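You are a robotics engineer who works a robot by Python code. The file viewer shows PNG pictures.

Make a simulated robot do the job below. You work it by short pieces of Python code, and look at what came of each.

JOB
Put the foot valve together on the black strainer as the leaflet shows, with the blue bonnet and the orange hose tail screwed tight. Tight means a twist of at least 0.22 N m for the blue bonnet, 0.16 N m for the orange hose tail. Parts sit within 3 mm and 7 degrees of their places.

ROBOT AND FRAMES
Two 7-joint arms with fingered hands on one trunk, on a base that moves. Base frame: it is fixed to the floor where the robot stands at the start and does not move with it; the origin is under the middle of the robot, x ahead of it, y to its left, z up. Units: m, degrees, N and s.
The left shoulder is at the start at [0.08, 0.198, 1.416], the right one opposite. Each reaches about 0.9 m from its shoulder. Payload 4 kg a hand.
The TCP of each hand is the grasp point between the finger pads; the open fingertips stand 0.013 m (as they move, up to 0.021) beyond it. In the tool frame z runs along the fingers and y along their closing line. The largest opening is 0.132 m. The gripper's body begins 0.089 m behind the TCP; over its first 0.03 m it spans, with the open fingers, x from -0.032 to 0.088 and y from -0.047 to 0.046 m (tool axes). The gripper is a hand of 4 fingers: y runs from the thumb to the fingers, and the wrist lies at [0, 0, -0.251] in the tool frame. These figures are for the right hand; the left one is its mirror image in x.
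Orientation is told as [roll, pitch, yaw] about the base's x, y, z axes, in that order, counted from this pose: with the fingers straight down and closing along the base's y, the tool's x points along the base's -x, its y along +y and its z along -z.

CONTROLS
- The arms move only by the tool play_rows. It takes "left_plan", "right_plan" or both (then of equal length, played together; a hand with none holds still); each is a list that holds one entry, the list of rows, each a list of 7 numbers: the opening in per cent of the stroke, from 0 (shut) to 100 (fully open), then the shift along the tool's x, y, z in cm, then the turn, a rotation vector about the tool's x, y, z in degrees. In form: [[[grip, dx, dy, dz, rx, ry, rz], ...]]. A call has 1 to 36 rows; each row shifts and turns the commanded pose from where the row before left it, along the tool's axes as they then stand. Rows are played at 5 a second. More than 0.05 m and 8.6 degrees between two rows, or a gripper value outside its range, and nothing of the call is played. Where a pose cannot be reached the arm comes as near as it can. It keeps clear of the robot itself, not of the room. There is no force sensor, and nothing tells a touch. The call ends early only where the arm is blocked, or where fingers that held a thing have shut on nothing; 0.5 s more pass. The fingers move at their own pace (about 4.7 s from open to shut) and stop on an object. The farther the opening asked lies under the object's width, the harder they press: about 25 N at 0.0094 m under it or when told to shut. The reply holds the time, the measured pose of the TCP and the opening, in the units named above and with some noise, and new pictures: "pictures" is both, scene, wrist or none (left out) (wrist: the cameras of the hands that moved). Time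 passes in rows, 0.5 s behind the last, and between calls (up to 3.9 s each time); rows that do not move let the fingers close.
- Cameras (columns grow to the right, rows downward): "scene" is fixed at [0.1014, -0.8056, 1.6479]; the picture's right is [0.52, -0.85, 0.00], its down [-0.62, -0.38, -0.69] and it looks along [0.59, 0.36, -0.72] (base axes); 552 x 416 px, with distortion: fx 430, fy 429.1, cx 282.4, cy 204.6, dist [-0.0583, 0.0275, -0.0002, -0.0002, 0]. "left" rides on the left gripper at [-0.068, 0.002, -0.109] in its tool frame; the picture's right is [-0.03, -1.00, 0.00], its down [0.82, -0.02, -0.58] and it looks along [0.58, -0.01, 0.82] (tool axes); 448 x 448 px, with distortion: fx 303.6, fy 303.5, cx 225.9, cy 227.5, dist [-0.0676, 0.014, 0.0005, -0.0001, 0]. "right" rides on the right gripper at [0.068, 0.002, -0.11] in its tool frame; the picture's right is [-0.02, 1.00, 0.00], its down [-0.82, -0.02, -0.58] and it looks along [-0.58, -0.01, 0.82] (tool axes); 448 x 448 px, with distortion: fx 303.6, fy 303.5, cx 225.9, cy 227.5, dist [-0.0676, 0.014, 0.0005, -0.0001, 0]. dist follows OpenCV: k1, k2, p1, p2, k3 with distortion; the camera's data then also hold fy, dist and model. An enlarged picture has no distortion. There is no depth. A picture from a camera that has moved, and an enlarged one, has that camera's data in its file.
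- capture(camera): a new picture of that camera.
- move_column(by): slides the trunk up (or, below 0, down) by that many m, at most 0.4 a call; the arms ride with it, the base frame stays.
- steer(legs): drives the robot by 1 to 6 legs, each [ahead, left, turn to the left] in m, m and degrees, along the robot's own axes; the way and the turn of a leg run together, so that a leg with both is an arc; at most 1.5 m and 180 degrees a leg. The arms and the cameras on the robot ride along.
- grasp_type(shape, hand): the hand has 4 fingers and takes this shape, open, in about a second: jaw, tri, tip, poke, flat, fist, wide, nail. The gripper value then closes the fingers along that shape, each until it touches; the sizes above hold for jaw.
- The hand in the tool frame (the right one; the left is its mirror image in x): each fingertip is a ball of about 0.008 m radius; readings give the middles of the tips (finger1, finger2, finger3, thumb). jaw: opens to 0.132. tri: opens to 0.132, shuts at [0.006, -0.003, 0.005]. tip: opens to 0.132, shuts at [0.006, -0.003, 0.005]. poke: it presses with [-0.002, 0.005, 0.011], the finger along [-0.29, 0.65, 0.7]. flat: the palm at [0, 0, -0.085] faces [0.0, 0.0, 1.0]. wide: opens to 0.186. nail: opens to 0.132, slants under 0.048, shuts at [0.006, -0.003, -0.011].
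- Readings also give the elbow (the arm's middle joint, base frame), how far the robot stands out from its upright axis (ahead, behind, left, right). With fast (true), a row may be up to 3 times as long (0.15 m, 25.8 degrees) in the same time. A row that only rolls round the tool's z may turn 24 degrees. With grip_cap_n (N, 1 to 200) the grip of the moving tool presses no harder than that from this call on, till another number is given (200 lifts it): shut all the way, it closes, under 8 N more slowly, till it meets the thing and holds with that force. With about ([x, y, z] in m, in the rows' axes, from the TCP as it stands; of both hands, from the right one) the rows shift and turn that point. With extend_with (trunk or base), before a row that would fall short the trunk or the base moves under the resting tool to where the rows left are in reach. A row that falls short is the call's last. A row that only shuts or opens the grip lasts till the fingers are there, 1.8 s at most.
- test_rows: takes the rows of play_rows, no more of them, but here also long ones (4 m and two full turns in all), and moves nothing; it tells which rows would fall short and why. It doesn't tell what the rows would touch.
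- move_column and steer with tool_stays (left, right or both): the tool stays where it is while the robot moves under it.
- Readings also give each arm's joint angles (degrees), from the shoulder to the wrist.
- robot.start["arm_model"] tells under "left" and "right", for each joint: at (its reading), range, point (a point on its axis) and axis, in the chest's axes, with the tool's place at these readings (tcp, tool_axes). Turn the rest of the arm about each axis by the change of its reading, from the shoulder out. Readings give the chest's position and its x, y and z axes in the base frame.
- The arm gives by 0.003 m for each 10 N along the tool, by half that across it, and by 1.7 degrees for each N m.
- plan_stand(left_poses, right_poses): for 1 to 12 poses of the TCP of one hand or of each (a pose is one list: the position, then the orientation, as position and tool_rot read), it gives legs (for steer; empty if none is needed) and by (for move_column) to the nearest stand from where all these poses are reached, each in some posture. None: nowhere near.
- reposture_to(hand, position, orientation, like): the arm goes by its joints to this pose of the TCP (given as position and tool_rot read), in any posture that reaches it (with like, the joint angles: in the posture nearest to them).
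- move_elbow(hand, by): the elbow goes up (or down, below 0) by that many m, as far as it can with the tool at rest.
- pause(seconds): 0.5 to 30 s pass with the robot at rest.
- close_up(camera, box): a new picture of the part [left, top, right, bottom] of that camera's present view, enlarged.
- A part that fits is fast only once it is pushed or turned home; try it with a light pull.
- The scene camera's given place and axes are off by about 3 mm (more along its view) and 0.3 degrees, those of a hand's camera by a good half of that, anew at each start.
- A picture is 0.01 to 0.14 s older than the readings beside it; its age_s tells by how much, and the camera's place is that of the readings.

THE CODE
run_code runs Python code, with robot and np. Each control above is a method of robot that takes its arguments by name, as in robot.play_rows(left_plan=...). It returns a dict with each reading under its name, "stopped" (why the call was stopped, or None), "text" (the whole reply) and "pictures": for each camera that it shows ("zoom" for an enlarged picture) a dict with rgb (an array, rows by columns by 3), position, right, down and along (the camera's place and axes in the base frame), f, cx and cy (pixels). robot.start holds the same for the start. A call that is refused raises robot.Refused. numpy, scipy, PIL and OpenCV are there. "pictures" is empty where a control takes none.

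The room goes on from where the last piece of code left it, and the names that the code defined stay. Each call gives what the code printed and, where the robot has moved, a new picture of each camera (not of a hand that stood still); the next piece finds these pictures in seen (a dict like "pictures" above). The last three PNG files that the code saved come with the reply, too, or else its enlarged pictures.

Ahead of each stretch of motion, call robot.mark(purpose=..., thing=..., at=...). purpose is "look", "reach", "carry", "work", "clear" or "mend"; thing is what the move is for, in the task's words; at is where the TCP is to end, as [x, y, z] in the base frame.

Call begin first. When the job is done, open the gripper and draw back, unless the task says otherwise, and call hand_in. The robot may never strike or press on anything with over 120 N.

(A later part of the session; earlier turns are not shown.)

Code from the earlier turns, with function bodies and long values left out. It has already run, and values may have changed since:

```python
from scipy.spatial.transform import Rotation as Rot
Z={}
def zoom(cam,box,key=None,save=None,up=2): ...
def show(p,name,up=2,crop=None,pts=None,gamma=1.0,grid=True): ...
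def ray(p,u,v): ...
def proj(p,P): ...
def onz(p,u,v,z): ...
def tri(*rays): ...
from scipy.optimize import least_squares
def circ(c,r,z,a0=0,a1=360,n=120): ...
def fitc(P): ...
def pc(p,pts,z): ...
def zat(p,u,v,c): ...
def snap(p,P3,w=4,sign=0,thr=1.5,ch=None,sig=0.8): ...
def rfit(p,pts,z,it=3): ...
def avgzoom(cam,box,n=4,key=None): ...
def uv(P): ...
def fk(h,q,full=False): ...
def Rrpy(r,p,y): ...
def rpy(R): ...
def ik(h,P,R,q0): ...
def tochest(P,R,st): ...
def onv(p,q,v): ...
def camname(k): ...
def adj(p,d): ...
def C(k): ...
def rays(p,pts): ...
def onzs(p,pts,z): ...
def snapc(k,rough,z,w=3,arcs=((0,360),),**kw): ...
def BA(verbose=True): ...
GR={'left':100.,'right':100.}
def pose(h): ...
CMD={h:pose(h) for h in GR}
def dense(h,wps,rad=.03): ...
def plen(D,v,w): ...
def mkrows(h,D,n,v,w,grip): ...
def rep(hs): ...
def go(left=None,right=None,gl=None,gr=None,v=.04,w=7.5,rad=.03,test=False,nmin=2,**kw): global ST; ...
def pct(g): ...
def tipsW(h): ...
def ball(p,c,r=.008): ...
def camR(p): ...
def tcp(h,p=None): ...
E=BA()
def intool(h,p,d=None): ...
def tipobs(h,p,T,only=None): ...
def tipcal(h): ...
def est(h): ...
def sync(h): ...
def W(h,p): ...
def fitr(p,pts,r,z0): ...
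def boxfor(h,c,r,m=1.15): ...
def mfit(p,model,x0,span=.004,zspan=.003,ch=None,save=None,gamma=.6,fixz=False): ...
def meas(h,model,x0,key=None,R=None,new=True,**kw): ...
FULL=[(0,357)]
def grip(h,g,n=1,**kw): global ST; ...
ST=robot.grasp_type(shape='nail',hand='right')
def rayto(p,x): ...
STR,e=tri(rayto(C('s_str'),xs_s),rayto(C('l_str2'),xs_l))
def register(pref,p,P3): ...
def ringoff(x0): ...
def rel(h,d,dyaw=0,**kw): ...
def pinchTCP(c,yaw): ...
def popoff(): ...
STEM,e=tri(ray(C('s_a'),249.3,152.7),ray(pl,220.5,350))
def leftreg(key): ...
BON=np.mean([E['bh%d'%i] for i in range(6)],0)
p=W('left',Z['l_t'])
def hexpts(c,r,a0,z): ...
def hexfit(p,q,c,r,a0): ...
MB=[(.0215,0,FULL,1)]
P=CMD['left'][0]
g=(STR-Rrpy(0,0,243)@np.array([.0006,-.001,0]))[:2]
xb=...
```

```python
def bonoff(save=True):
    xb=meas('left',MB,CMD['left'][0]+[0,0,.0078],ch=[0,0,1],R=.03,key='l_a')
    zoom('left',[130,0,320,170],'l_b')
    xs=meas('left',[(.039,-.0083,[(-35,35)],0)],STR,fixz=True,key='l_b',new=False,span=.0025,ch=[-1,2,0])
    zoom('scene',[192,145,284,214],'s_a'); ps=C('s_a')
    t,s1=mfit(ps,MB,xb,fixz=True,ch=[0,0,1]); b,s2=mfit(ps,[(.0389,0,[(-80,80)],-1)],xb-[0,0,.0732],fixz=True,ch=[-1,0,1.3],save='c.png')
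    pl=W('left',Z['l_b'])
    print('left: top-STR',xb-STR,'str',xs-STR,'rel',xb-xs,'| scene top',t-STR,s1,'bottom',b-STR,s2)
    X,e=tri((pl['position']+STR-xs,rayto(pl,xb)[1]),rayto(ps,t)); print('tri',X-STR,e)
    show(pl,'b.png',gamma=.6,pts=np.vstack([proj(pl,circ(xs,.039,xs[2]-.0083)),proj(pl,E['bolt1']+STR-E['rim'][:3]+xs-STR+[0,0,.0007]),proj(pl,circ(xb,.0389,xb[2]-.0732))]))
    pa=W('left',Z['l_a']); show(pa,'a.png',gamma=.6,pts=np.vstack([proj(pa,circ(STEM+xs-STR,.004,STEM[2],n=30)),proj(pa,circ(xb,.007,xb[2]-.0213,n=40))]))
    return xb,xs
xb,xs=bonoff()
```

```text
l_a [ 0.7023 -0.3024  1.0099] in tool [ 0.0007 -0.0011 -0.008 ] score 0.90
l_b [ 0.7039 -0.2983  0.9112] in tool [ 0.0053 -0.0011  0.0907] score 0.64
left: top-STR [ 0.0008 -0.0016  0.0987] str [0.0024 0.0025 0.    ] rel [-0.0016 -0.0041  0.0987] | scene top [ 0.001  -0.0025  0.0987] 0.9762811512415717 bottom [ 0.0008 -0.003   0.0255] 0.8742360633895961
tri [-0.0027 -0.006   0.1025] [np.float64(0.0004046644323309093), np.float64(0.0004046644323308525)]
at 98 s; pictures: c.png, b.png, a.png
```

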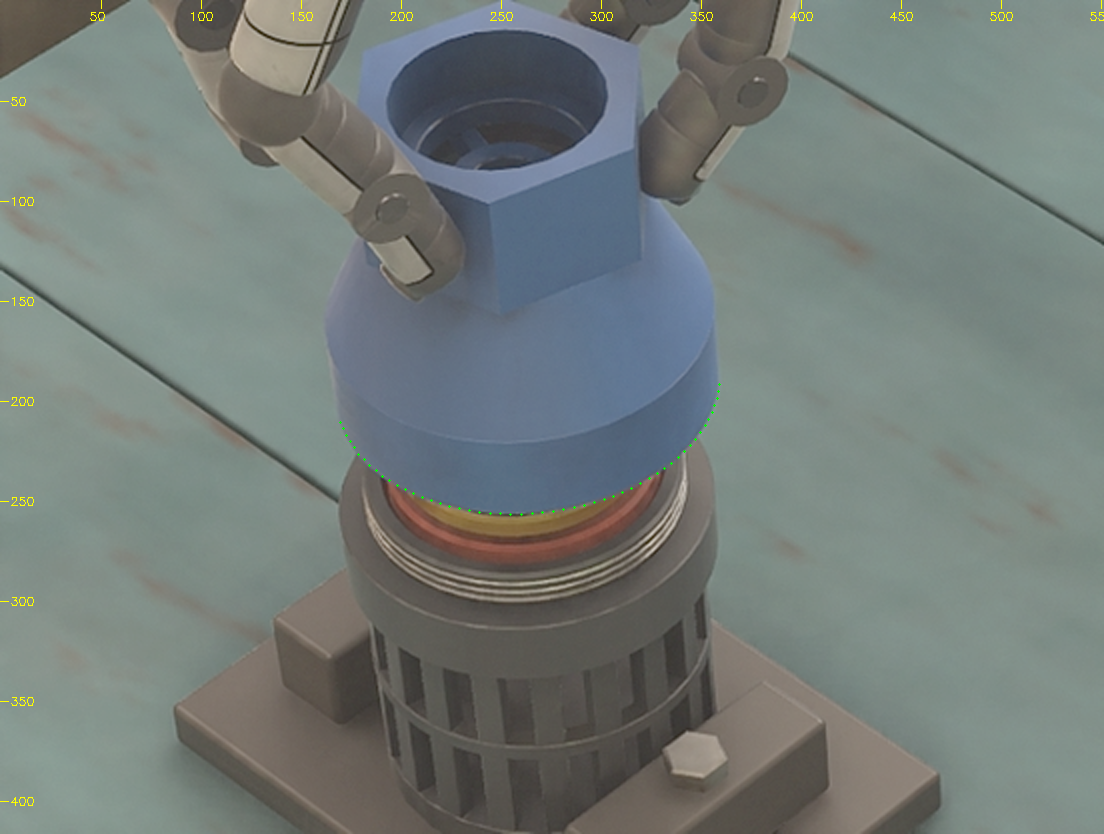

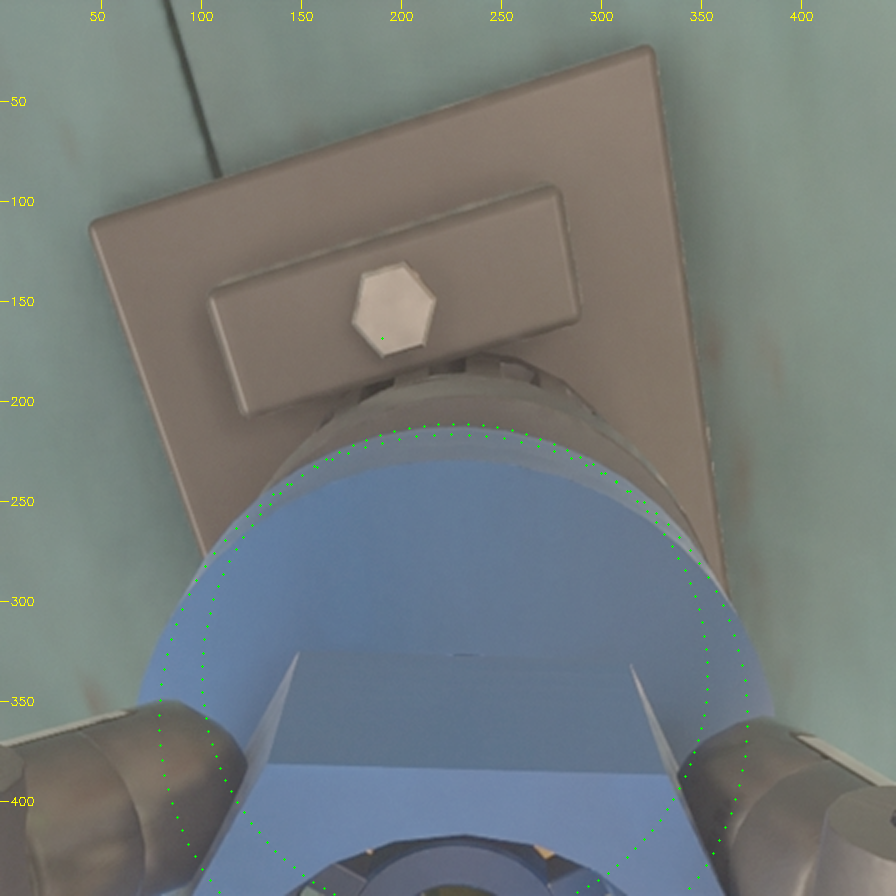

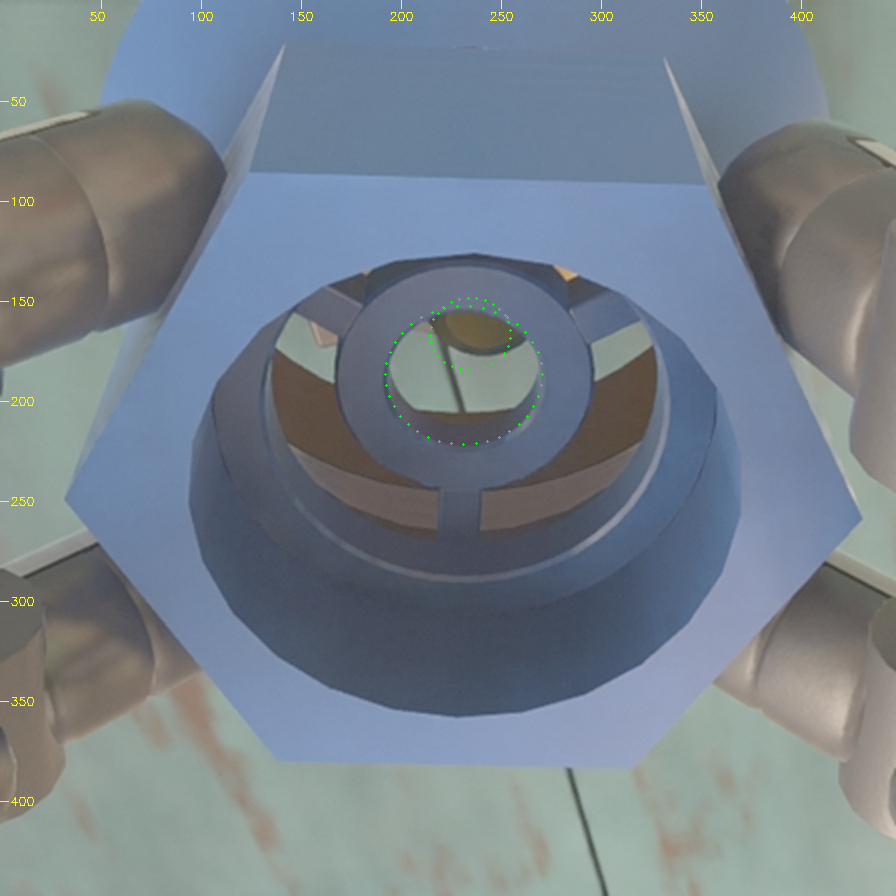

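```python
pa=W('left',Z['l_a']); st=onz(pa,243.5,157,STEM[2]); hub=onz(pa,231.5,188,xb[2]-.0208)
bolt=onz(W('left',Z['l_b']),196.5,154,E['bolt1'][2]); BOLT=E['bolt1']+np.r_[(STR-E['rim'][:3])[:2],0]
print(st-STEM,'hub-stem',hub-st,'hub-top',hub-xb,'bolt shift',bolt-BOLT,'bonnet-STR',xb-STR-(bolt-BOLT))
print((E['bolt1']+E['bolt2'])/2,STR,STEM)
```

```text
[-0.0001  0.0013  0.    ] hub-stem [ 0.0013 -0.0031  0.0167] hub-top [-0.0001 -0.0003 -0.0208] bolt shift [-0.0012 -0.0005  0.    ] bonnet-STR [ 0.002  -0.0012  0.0987]
[ 0.7014 -0.3013  0.8582] [ 0.7015 -0.3008  0.9112] [ 0.701  -0.3009  0.9724]
at 98 s; pictures: none, as the robot has not moved
```

```python
rel('left',[-.0018,.0019,-.009],v=.005)
def bonoff():
    xb=meas('left',MB,CMD['left'][0]+[0,0,.0078],ch=[0,0,1],R=.025,key='l_a')
    zoom('scene',[192,145,284,214],'s_a'); ps=C('s_a'); z=est('left')[0][2]-CMD['left'][0][2]
    t,s1=mfit(ps,MB,xb,fixz=True,ch=[0,0,1]); b,s2=mfit(ps,[(.0389,0,[(-80,80)],-1)],xb-[0,0,.0732],fixz=True,ch=[-1,0,1.3],save='c.png')
    print('est-cmd',est('left')[0]-CMD['left'][0],'left top-STR',xb-STR,'| scene top',t-STR,round(s1,2),'bottom',b-STR,round(s2,2))
    pa=W('left',Z['l_a']); show(pa,'a.png',gamma=.55,up=3,crop=(75,40,375,340))
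    return xb
xb=bonoff()
```

```text
t 99.0 stopped None chest [0.3152, -0.2395, 1.42]
left pos [0.7022, -0.3002, 0.9925] cmd [ 0.7011 -0.3016  0.9928] rot [-0.2, -0.2, -116.7] cmd [  -0.2   -0.1 -116.8] gap 0.039 q [-13.8, -40.8, 70.1, 82.5, 121.6, 146.1, 136.1]
  tips [[-0.0179, 0.0261, 0.0049], [0.0178, 0.025, 0.0053], [0.0174, -0.027, 0.0049], [-0.0177, -0.027, 0.0032]]
l_a [ 0.7005 -0.3005  1.0009] in tool [ 0.0007 -0.0011 -0.0081] score 0.91
est-cmd [0.001  0.0007 0.0001] left top-STR [-0.001   0.0003  0.0897] | scene top [-0.0008 -0.0009  0.0897] 0.97 bottom [-0.0014 -0.0015  0.0165] 0.9
at 99 s; pictures: scene, left, c.png, a.png
```

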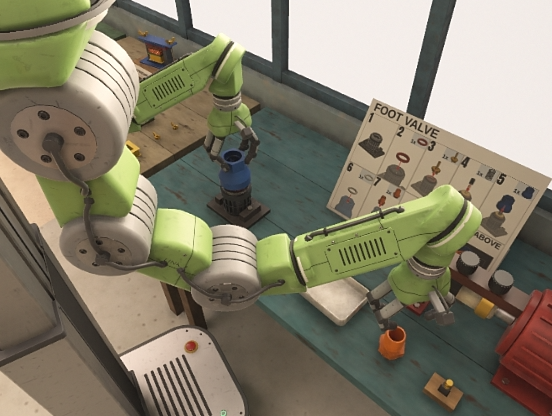

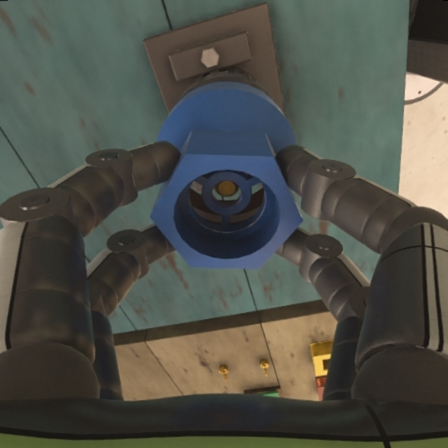

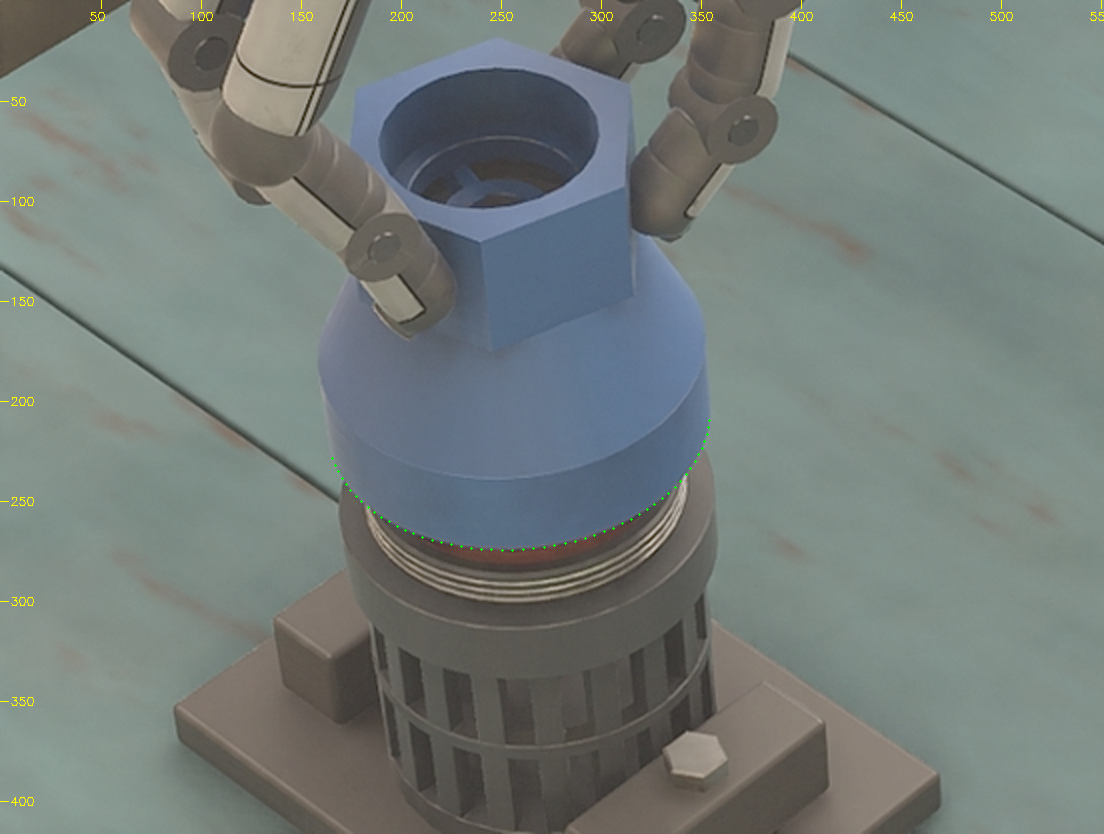

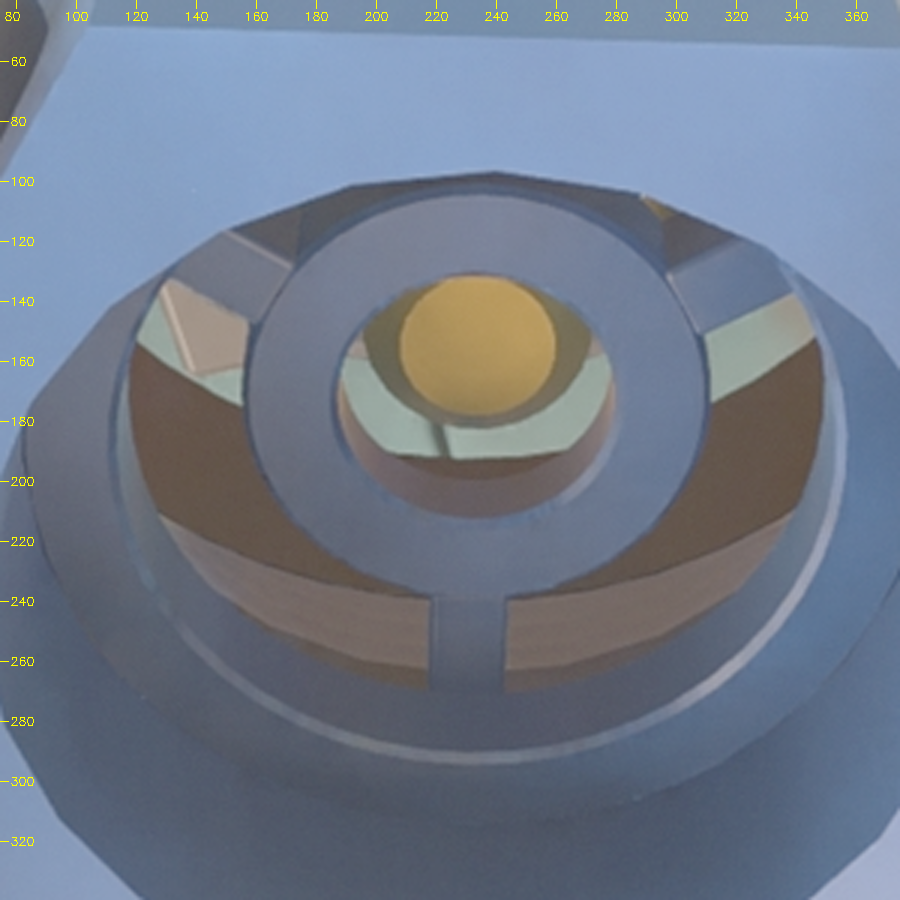

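```python
P,R=CMD['left']; e=rpy(R)
go(left=[[*(P+[.0005,.0005,-.002]),*e],[*(P+[.0005,.0005,-.0105]),*e]],v=.004,rad=.002)
xb=bonoff()
```

```text
t 100.3 stopped None chest [0.3153, -0.2394, 1.42]
left pos [0.7008, -0.301, 0.9829] cmd [ 0.7016 -0.3011  0.9823] rot [-0.2, -0.1, -116.7] cmd [  -0.2   -0.1 -116.8] gap 0.039 q [-13.9, -39.8, 67.2, 83.4, 123.2, 144.1, 137.8]
  tips [[-0.0179, 0.0261, 0.0049], [0.0178, 0.025, 0.0053], [0.0174, -0.027, 0.0049], [-0.0177, -0.027, 0.0032]]
l_a [ 0.701  -0.3     0.9904] in tool [ 0.0007 -0.0011 -0.0081] score 0.91
est-cmd [-0.0015 -0.0004  0.0006] left top-STR [-0.0005  0.0008  0.0792] | scene top [-0.0015 -0.0006  0.0792] 0.97 bottom [-0.002  -0.0012  0.006 ] 0.97
at 100 s; pictures: scene, left, c.png, a.png
```

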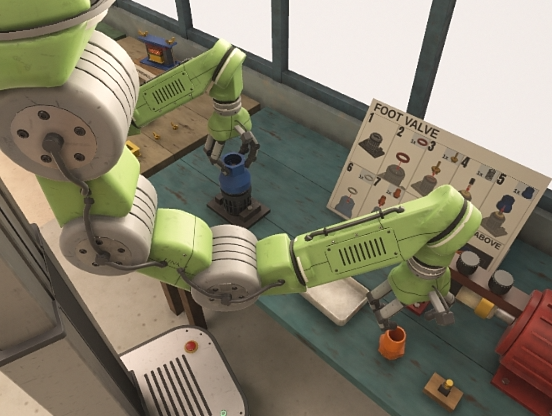

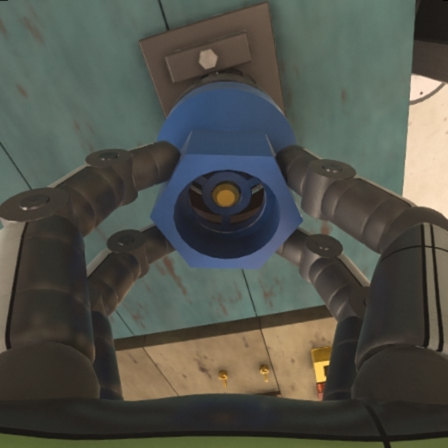

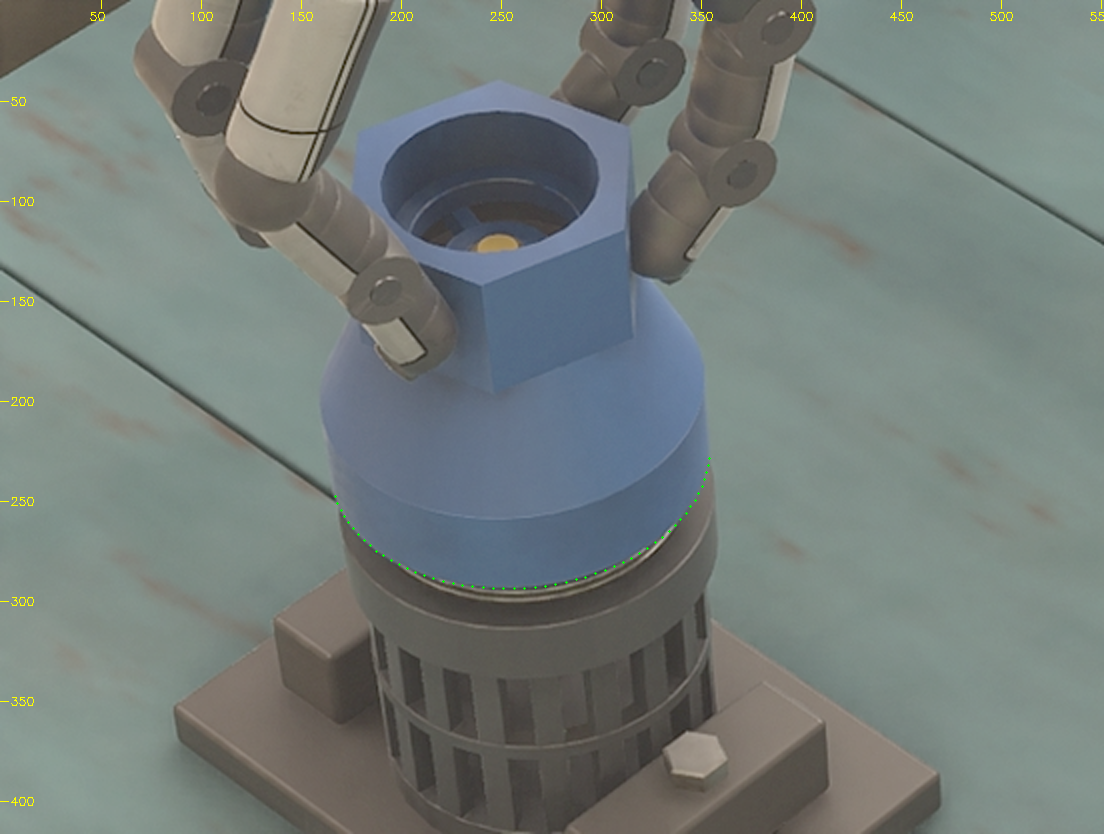

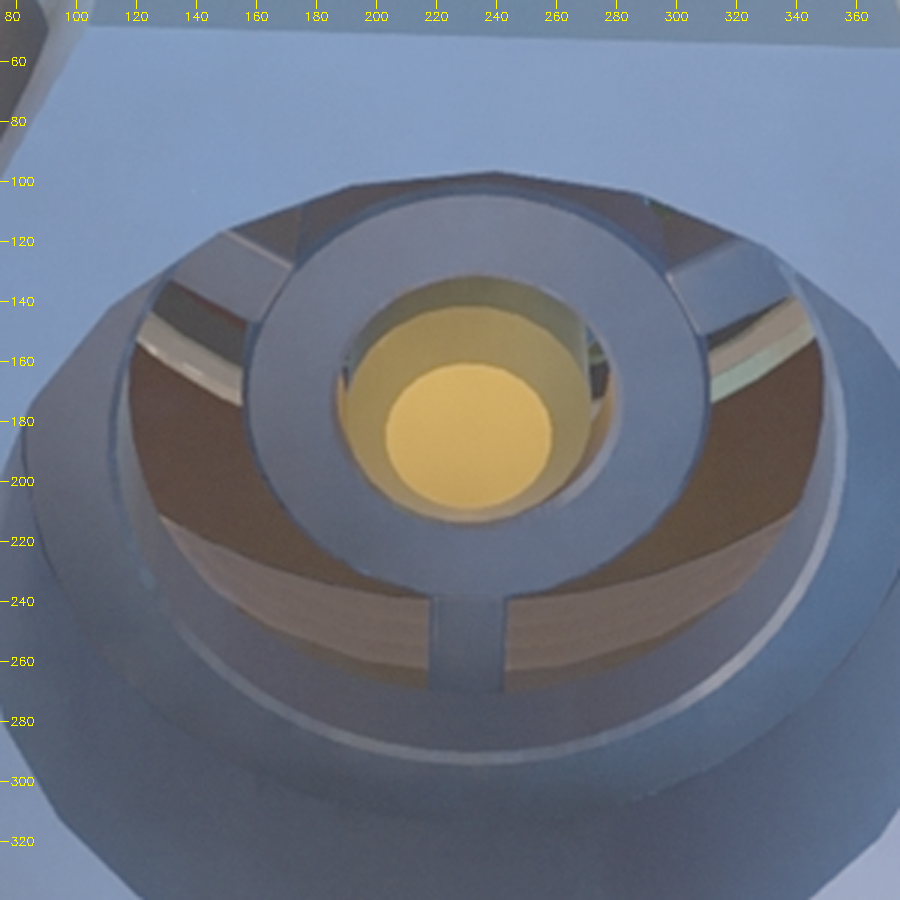

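```python
P,R=CMD['left']; e=rpy(R)
go(left=[[*(P+[.0005,0,-.002]),*e],[*(P+[.0005,0,-.008]),*e]],v=.0025,rad=.002)
xb=bonoff(); print(ST['text'].split('left_elbow')[1][:140])
```

```text
t 101.6 stopped None chest [0.3149, -0.2398, 1.4209]
left pos [0.7014, -0.3, 0.9765] cmd [ 0.7021 -0.3011  0.9743] rot [-0.1, -0.2, -116.9] cmd [  -0.2   -0.1 -116.8] gap 0.0393 q [-13.7, -38.9, 65.6, 83.6, 124.1, 142.8, 138.5]
  tips [[-0.0179, 0.0261, 0.0049], [0.0178, 0.025, 0.0053], [0.0174, -0.027, 0.0049], [-0.0177, -0.027, 0.0032]]
l_a [ 0.7014 -0.3     0.9828] in tool [ 0.0007 -0.0012 -0.0084] score 0.91
est-cmd [-0.0013  0.0003  0.0025] left top-STR [-0.0001  0.0008  0.0716] | scene top [0.0019 0.0017 0.0716] 0.98 bottom [ 0.0009  0.0007 -0.0016] 0.98
: [0.4791, -0.1026, 1.1529]
right_position: [0.5425, -0.7889, 0.9623]
right_tool_rot: [-0.1, 0.0, 46.2]
right_finger_gap: 0.0508
right_shape
at 102 s; pictures: scene, left, c.png, a.png
```

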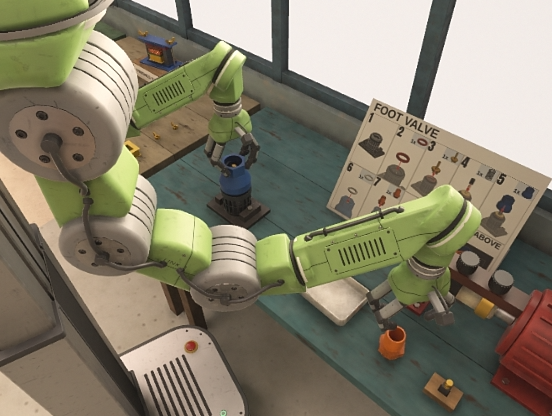

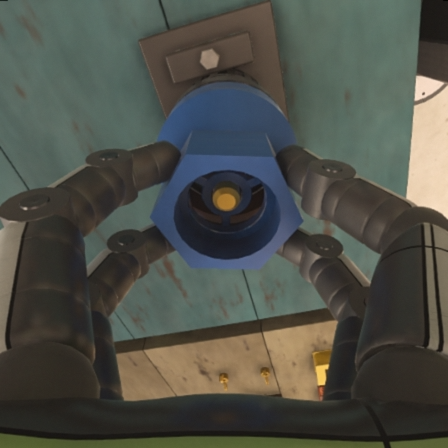

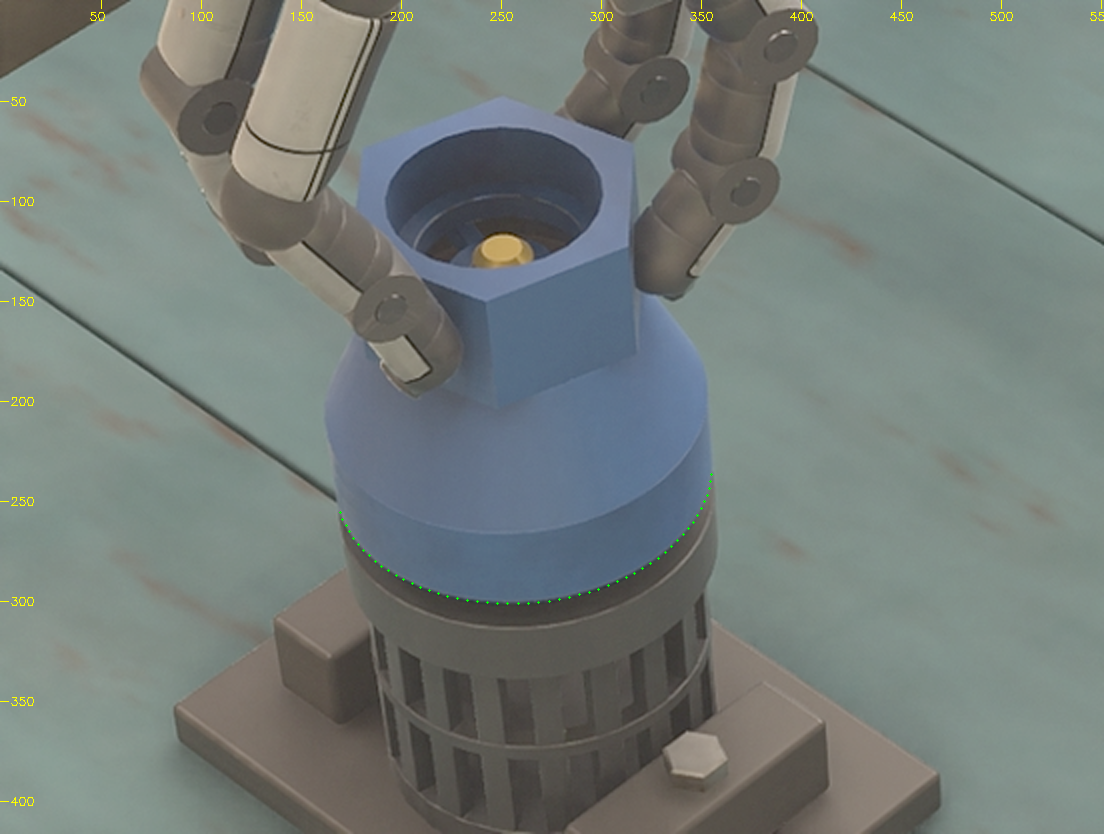

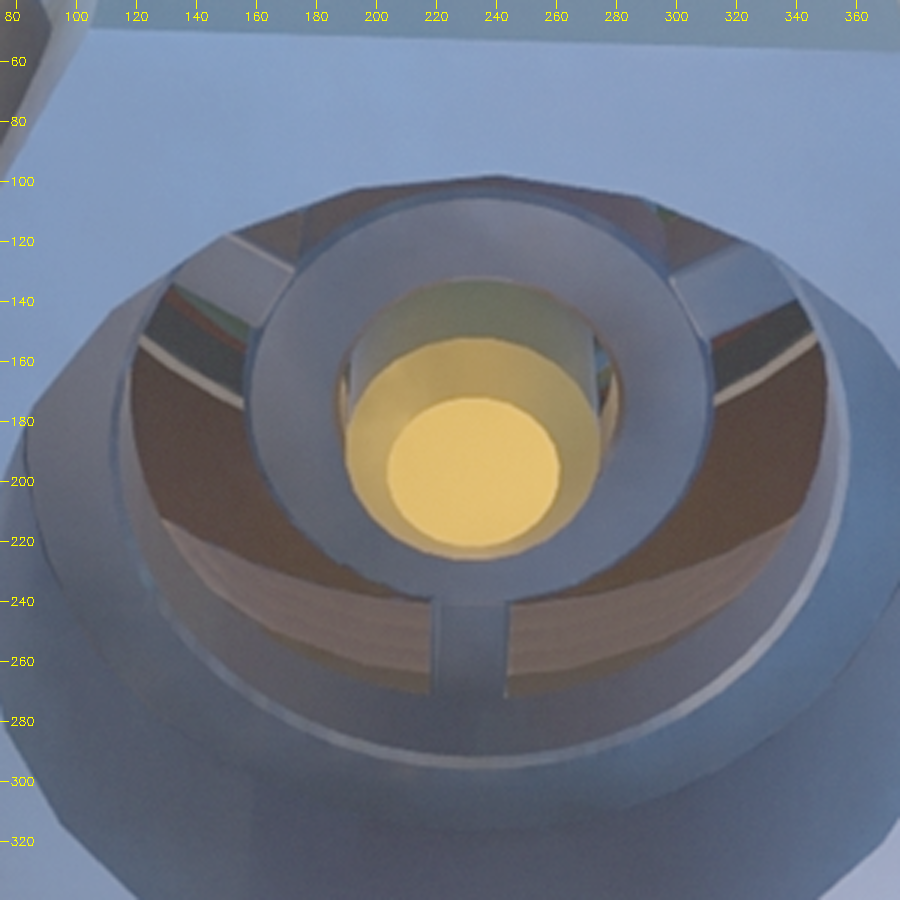

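```python
AX={'left':np.array([.0006,-.0009,0])}
def screw(h,ang,dz,step=8.,g=None,test=False,**kw):
    """turn clockwise (seen from above) by ang about the vertical through the held part, sinking by dz"""
    global ST
    n=int(np.ceil(abs(ang)/step+1)); sp=np.ones(n); sp[0]=sp[-1]=.5; cs=np.cumsum(sp)/sp.sum()
    P0,R_0=CMD[h]; c=P0+R_0@AX[h]; P,R=P0,R_0; rows=[]; g=GR[h] if g is None else g
    for s in cs:
        R2=Rot.from_euler('z',-ang*s,degrees=True).as_matrix()@R_0; P2=c-R2@AX[h]-[0,0,dz*s]
        rows.append([float(g)]+[float(a) for a in np.r_[R.T@(P2-P)*100,Rot.from_matrix(R.T@R2).as_rotvec(degrees=True)]]); P,R=P2,R2
    if test: print(robot.test_rows(**{h+'_plan':[rows]})['text']); return
    ST=robot.play_rows(**{h+'_plan':[rows]},**kw); CMD[h]=(P,R); GR[h]=g; rep([h])
    Pe,Re=est(h); print('est-cmd',Pe-P,'rot lag',Rot.from_matrix(Re@R.T).as_rotvec(degrees=True))
    if ST['stopped']: print(ST['text'])
def bonz(z0):
    zoom('scene',[192,145,284,214],'s_a'); ps=C('s_a')
    best=max([mfit(ps,[(.0389,0,[(-80,80)],-1)],np.r_[STR[:2],z],fixz=True,span=.002,ch=[-1,0,1.3]) for z in (z0-.003,z0,z0+.003)],key=lambda a:a[1])
    u=proj(ps,best[0])[0]; z,lat=zat(ps,*u,STR); print('bonnet bottom z %.4f gap to shoulder %.4f side %.4f score %.2f'%(z,z-STR[2]+.0083,lat,best[1])); show(ps,'c.png',gamma=.6); return z
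zb=bonz(.9106)
robot.mark(purpose='work',thing='blue bonnet',at=[float(STR[0]),float(STR[1]),.969])
screw('left',90,.001)
zb=bonz(zb-.001)
xb=meas('left',MB,CMD['left'][0]+[0,0,.0078],ch=[0,0,1],R=.045,key='l_a',save='a.png')
```

```text
bonnet bottom z 0.9104 gap to shoulder 0.0076 side 0.0000 score 0.98
t 104.5 stopped None chest [0.3134, -0.2388, 1.4228]
left pos [0.7013, -0.3001, 0.9758] cmd [ 0.7006 -0.3007  0.9733] rot [-0.3, -0.1, 153.4] cmd [ -0.2  -0.1 153.2] gap 0.0393 q [-14.2, -47.1, 78.9, 72.9, 131.3, 132.1, 56.8]
  tips [[-0.0179, 0.0261, 0.0049], [0.0178, 0.025, 0.0053], [0.0174, -0.027, 0.0049], [-0.0177, -0.027, 0.0032]]
est-cmd [-0.0001  0.      0.0021] rot lag [ 0.0129 -0.1241  0.1765]
bonnet bottom z 0.9099 gap to shoulder 0.0070 side 0.0001 score 0.98
l_a [ 0.7018 -0.3001  0.9817] in tool [ 0.0007 -0.0011 -0.0083] score 0.97
at 105 s; pictures: scene, left, c.png, a.png
```

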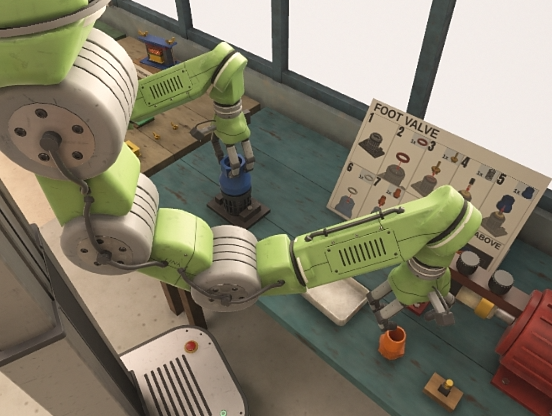

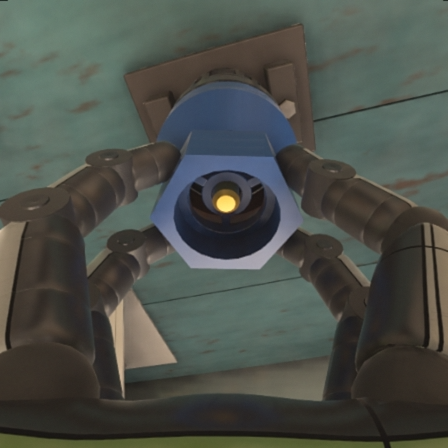

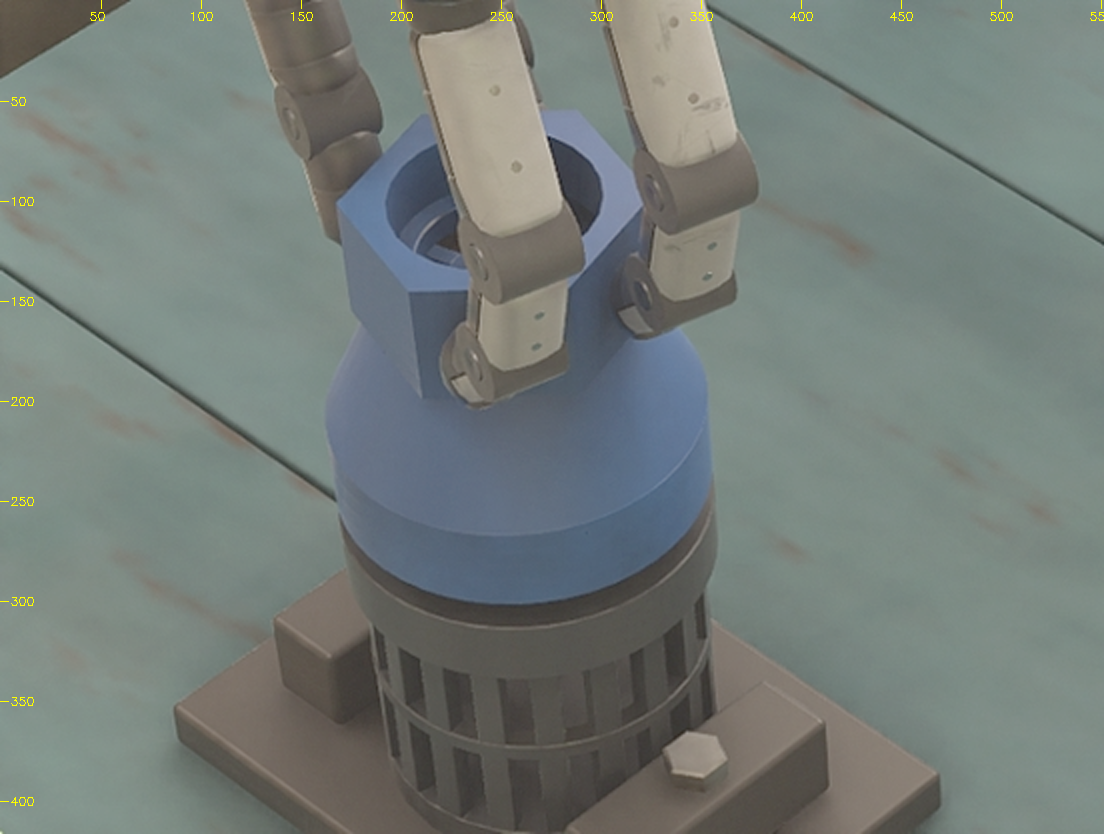

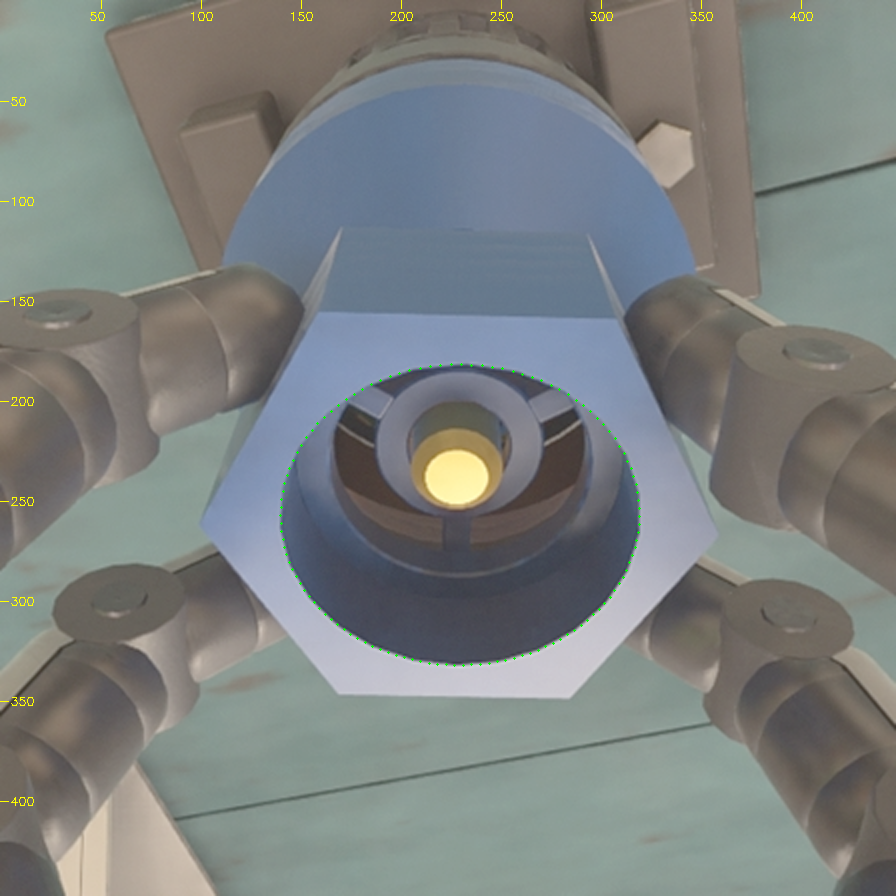

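```python
screw('left',210,.0012,step=8.4)
zb=bonz(zb-.0013)
xb=meas('left',MB,CMD['left'][0]+[0,0,.0078],ch=[0,0,1],R=.045,key='l_a',save='a.png')
print([l for l in ST['text'].split('\n') if 'allow' in l])
```

```text
t 110.2 stopped None chest [0.3146, -0.2403, 1.4172]
left pos [0.7016, -0.2986, 0.9754] cmd [ 0.7027 -0.3002  0.9721] rot [-0.3, 0.0, -57.0] cmd [ -0.2  -0.1 -56.8] gap 0.0395 q [-13.4, -52.9, 88.8, 65.6, 135.2, 127.1, -151.0]
  tips [[-0.0184, 0.0261, 0.0034], [0.0178, 0.025, 0.0053], [0.0174, -0.027, 0.0049], [-0.0196, -0.027, 0.0033]]
est-cmd [-0.0011  0.0009  0.0029] rot lag [ 0.106   0.1979 -0.2493]
bonnet bottom z 0.9086 gap to shoulder 0.0057 side 0.0001 score 0.98
l_a [ 0.7012 -0.3002  0.9804] in tool [ 0.0008 -0.0013 -0.0082] score 0.93
["left joints allow a turn about the tool's z of: [20.0, -350.0]"]
at 110 s; pictures: scene, left, c.png, a.png
```

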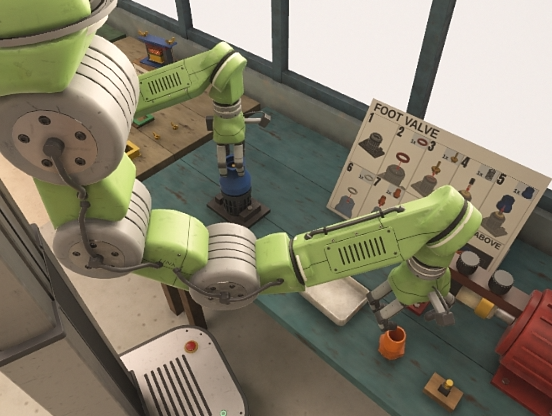

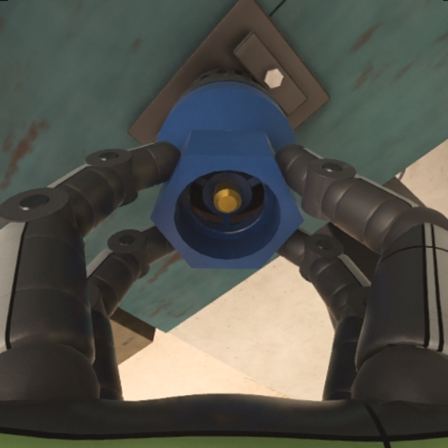

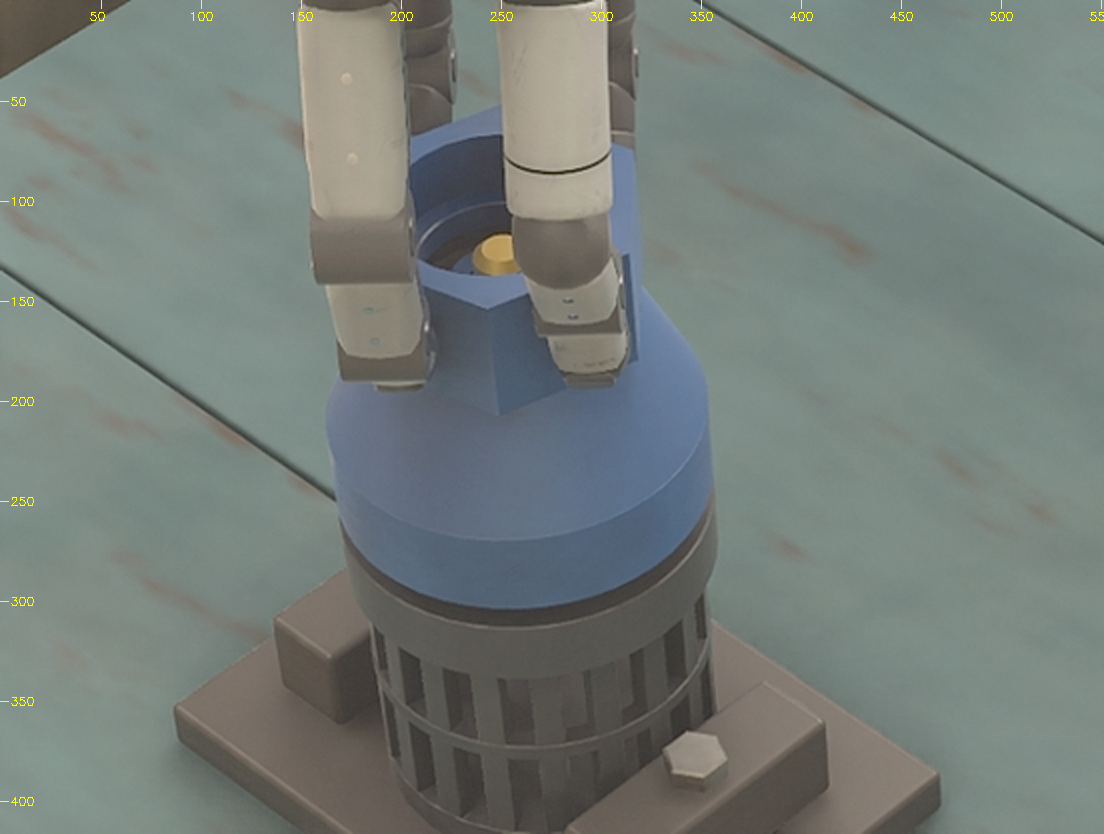

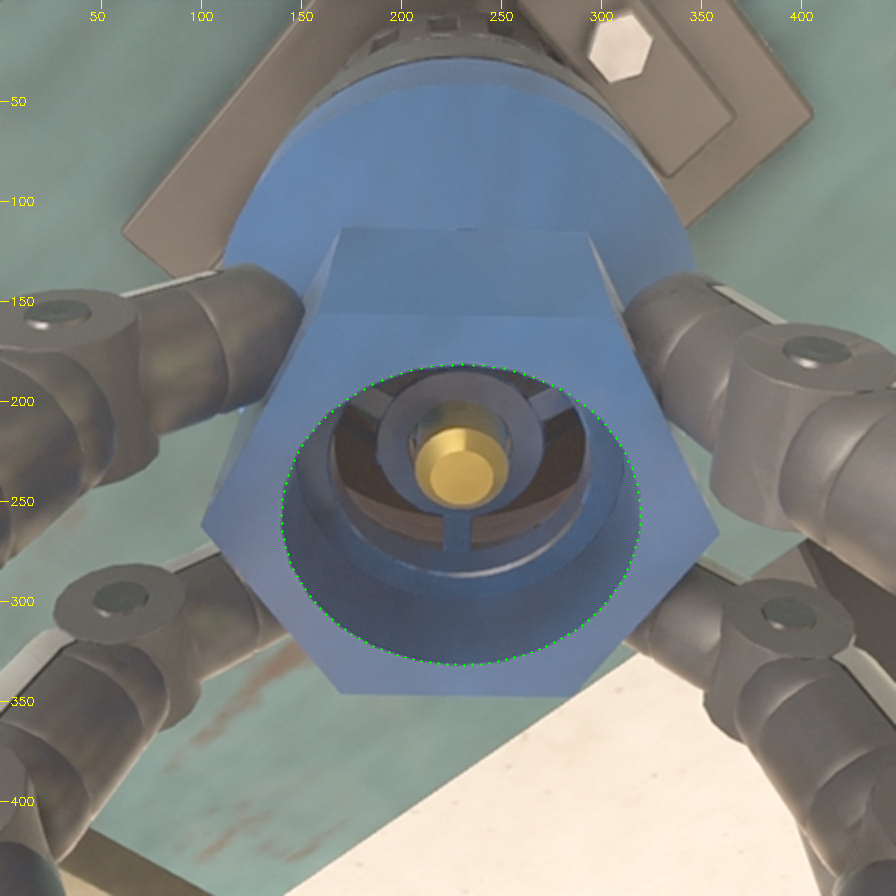

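```python
def rewind(h,ang,gap,c,step=21.):
    """open (moving the aim to c), then roll back by ang"""
    global ST
    P,R=CMD[h]; d=R.T@(np.array(c)-P)*100; g=pct(gap)
    rows=[[g,*map(float,d/4),0,0,0]]*4
    n=int(np.ceil(ang/step+2)); sp=np.ones(n); sp[[0,-1]]=.3; sp[[1,-2]]=.7; sp*=ang/sp.sum()
    rows+=[[g,0,0,0,0,0,-float(a)] for a in sp]
    ST=robot.play_rows(**{h+'_plan':[rows]}); GR[h]=g; CMD[h]=(np.array(c),R@Rot.from_euler('z',-ang,degrees=True).as_matrix()); rep([h])
    Pe,Re=est(h); print('est-cmd',Pe-CMD[h][0],'rot lag',Rot.from_matrix(Re@CMD[h][1].T).as_rotvec(degrees=True))
    if ST['stopped']: print(ST['text'])
P,R=CMD['left']
rewind('left',300,.064,P+R@AX['left']+[0,0,.0025])
xb=meas('left',MB,CMD['left'][0]+[0,0,.0078],ch=[0,0,1],R=.045,key='l_a',save='a.png')
zb=bonz(zb)
```

```text
t 115.8 stopped None chest [0.3156, -0.2395, 1.4234]
left pos [0.702, -0.2988, 0.9759] cmd [ 0.7016 -0.3002  0.9747] rot [-0.3, -0.3, -116.5] cmd [  -0.    -0.3 -116.8] gap 0.0639 q [-13.5, -30.4, 50.8, 94.0, 116.7, 152.3, 131.0]
  tips [[-0.018, 0.0395, 0.0052], [0.0185, 0.0398, 0.0044], [0.0179, -0.0405, 0.0053], [-0.0181, -0.0402, 0.0054]]
est-cmd [0.0005 0.0004 0.0008] rot lag [0.0958 0.2437 0.2845]
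l_a [ 0.7007 -0.2996  0.9824] in tool [ 0.0001 -0.0011 -0.0078] score 0.94
bonnet bottom z 0.9086 gap to shoulder 0.0057 side 0.0001 score 0.98
at 116 s; pictures: scene, left, a.png, c.png
```

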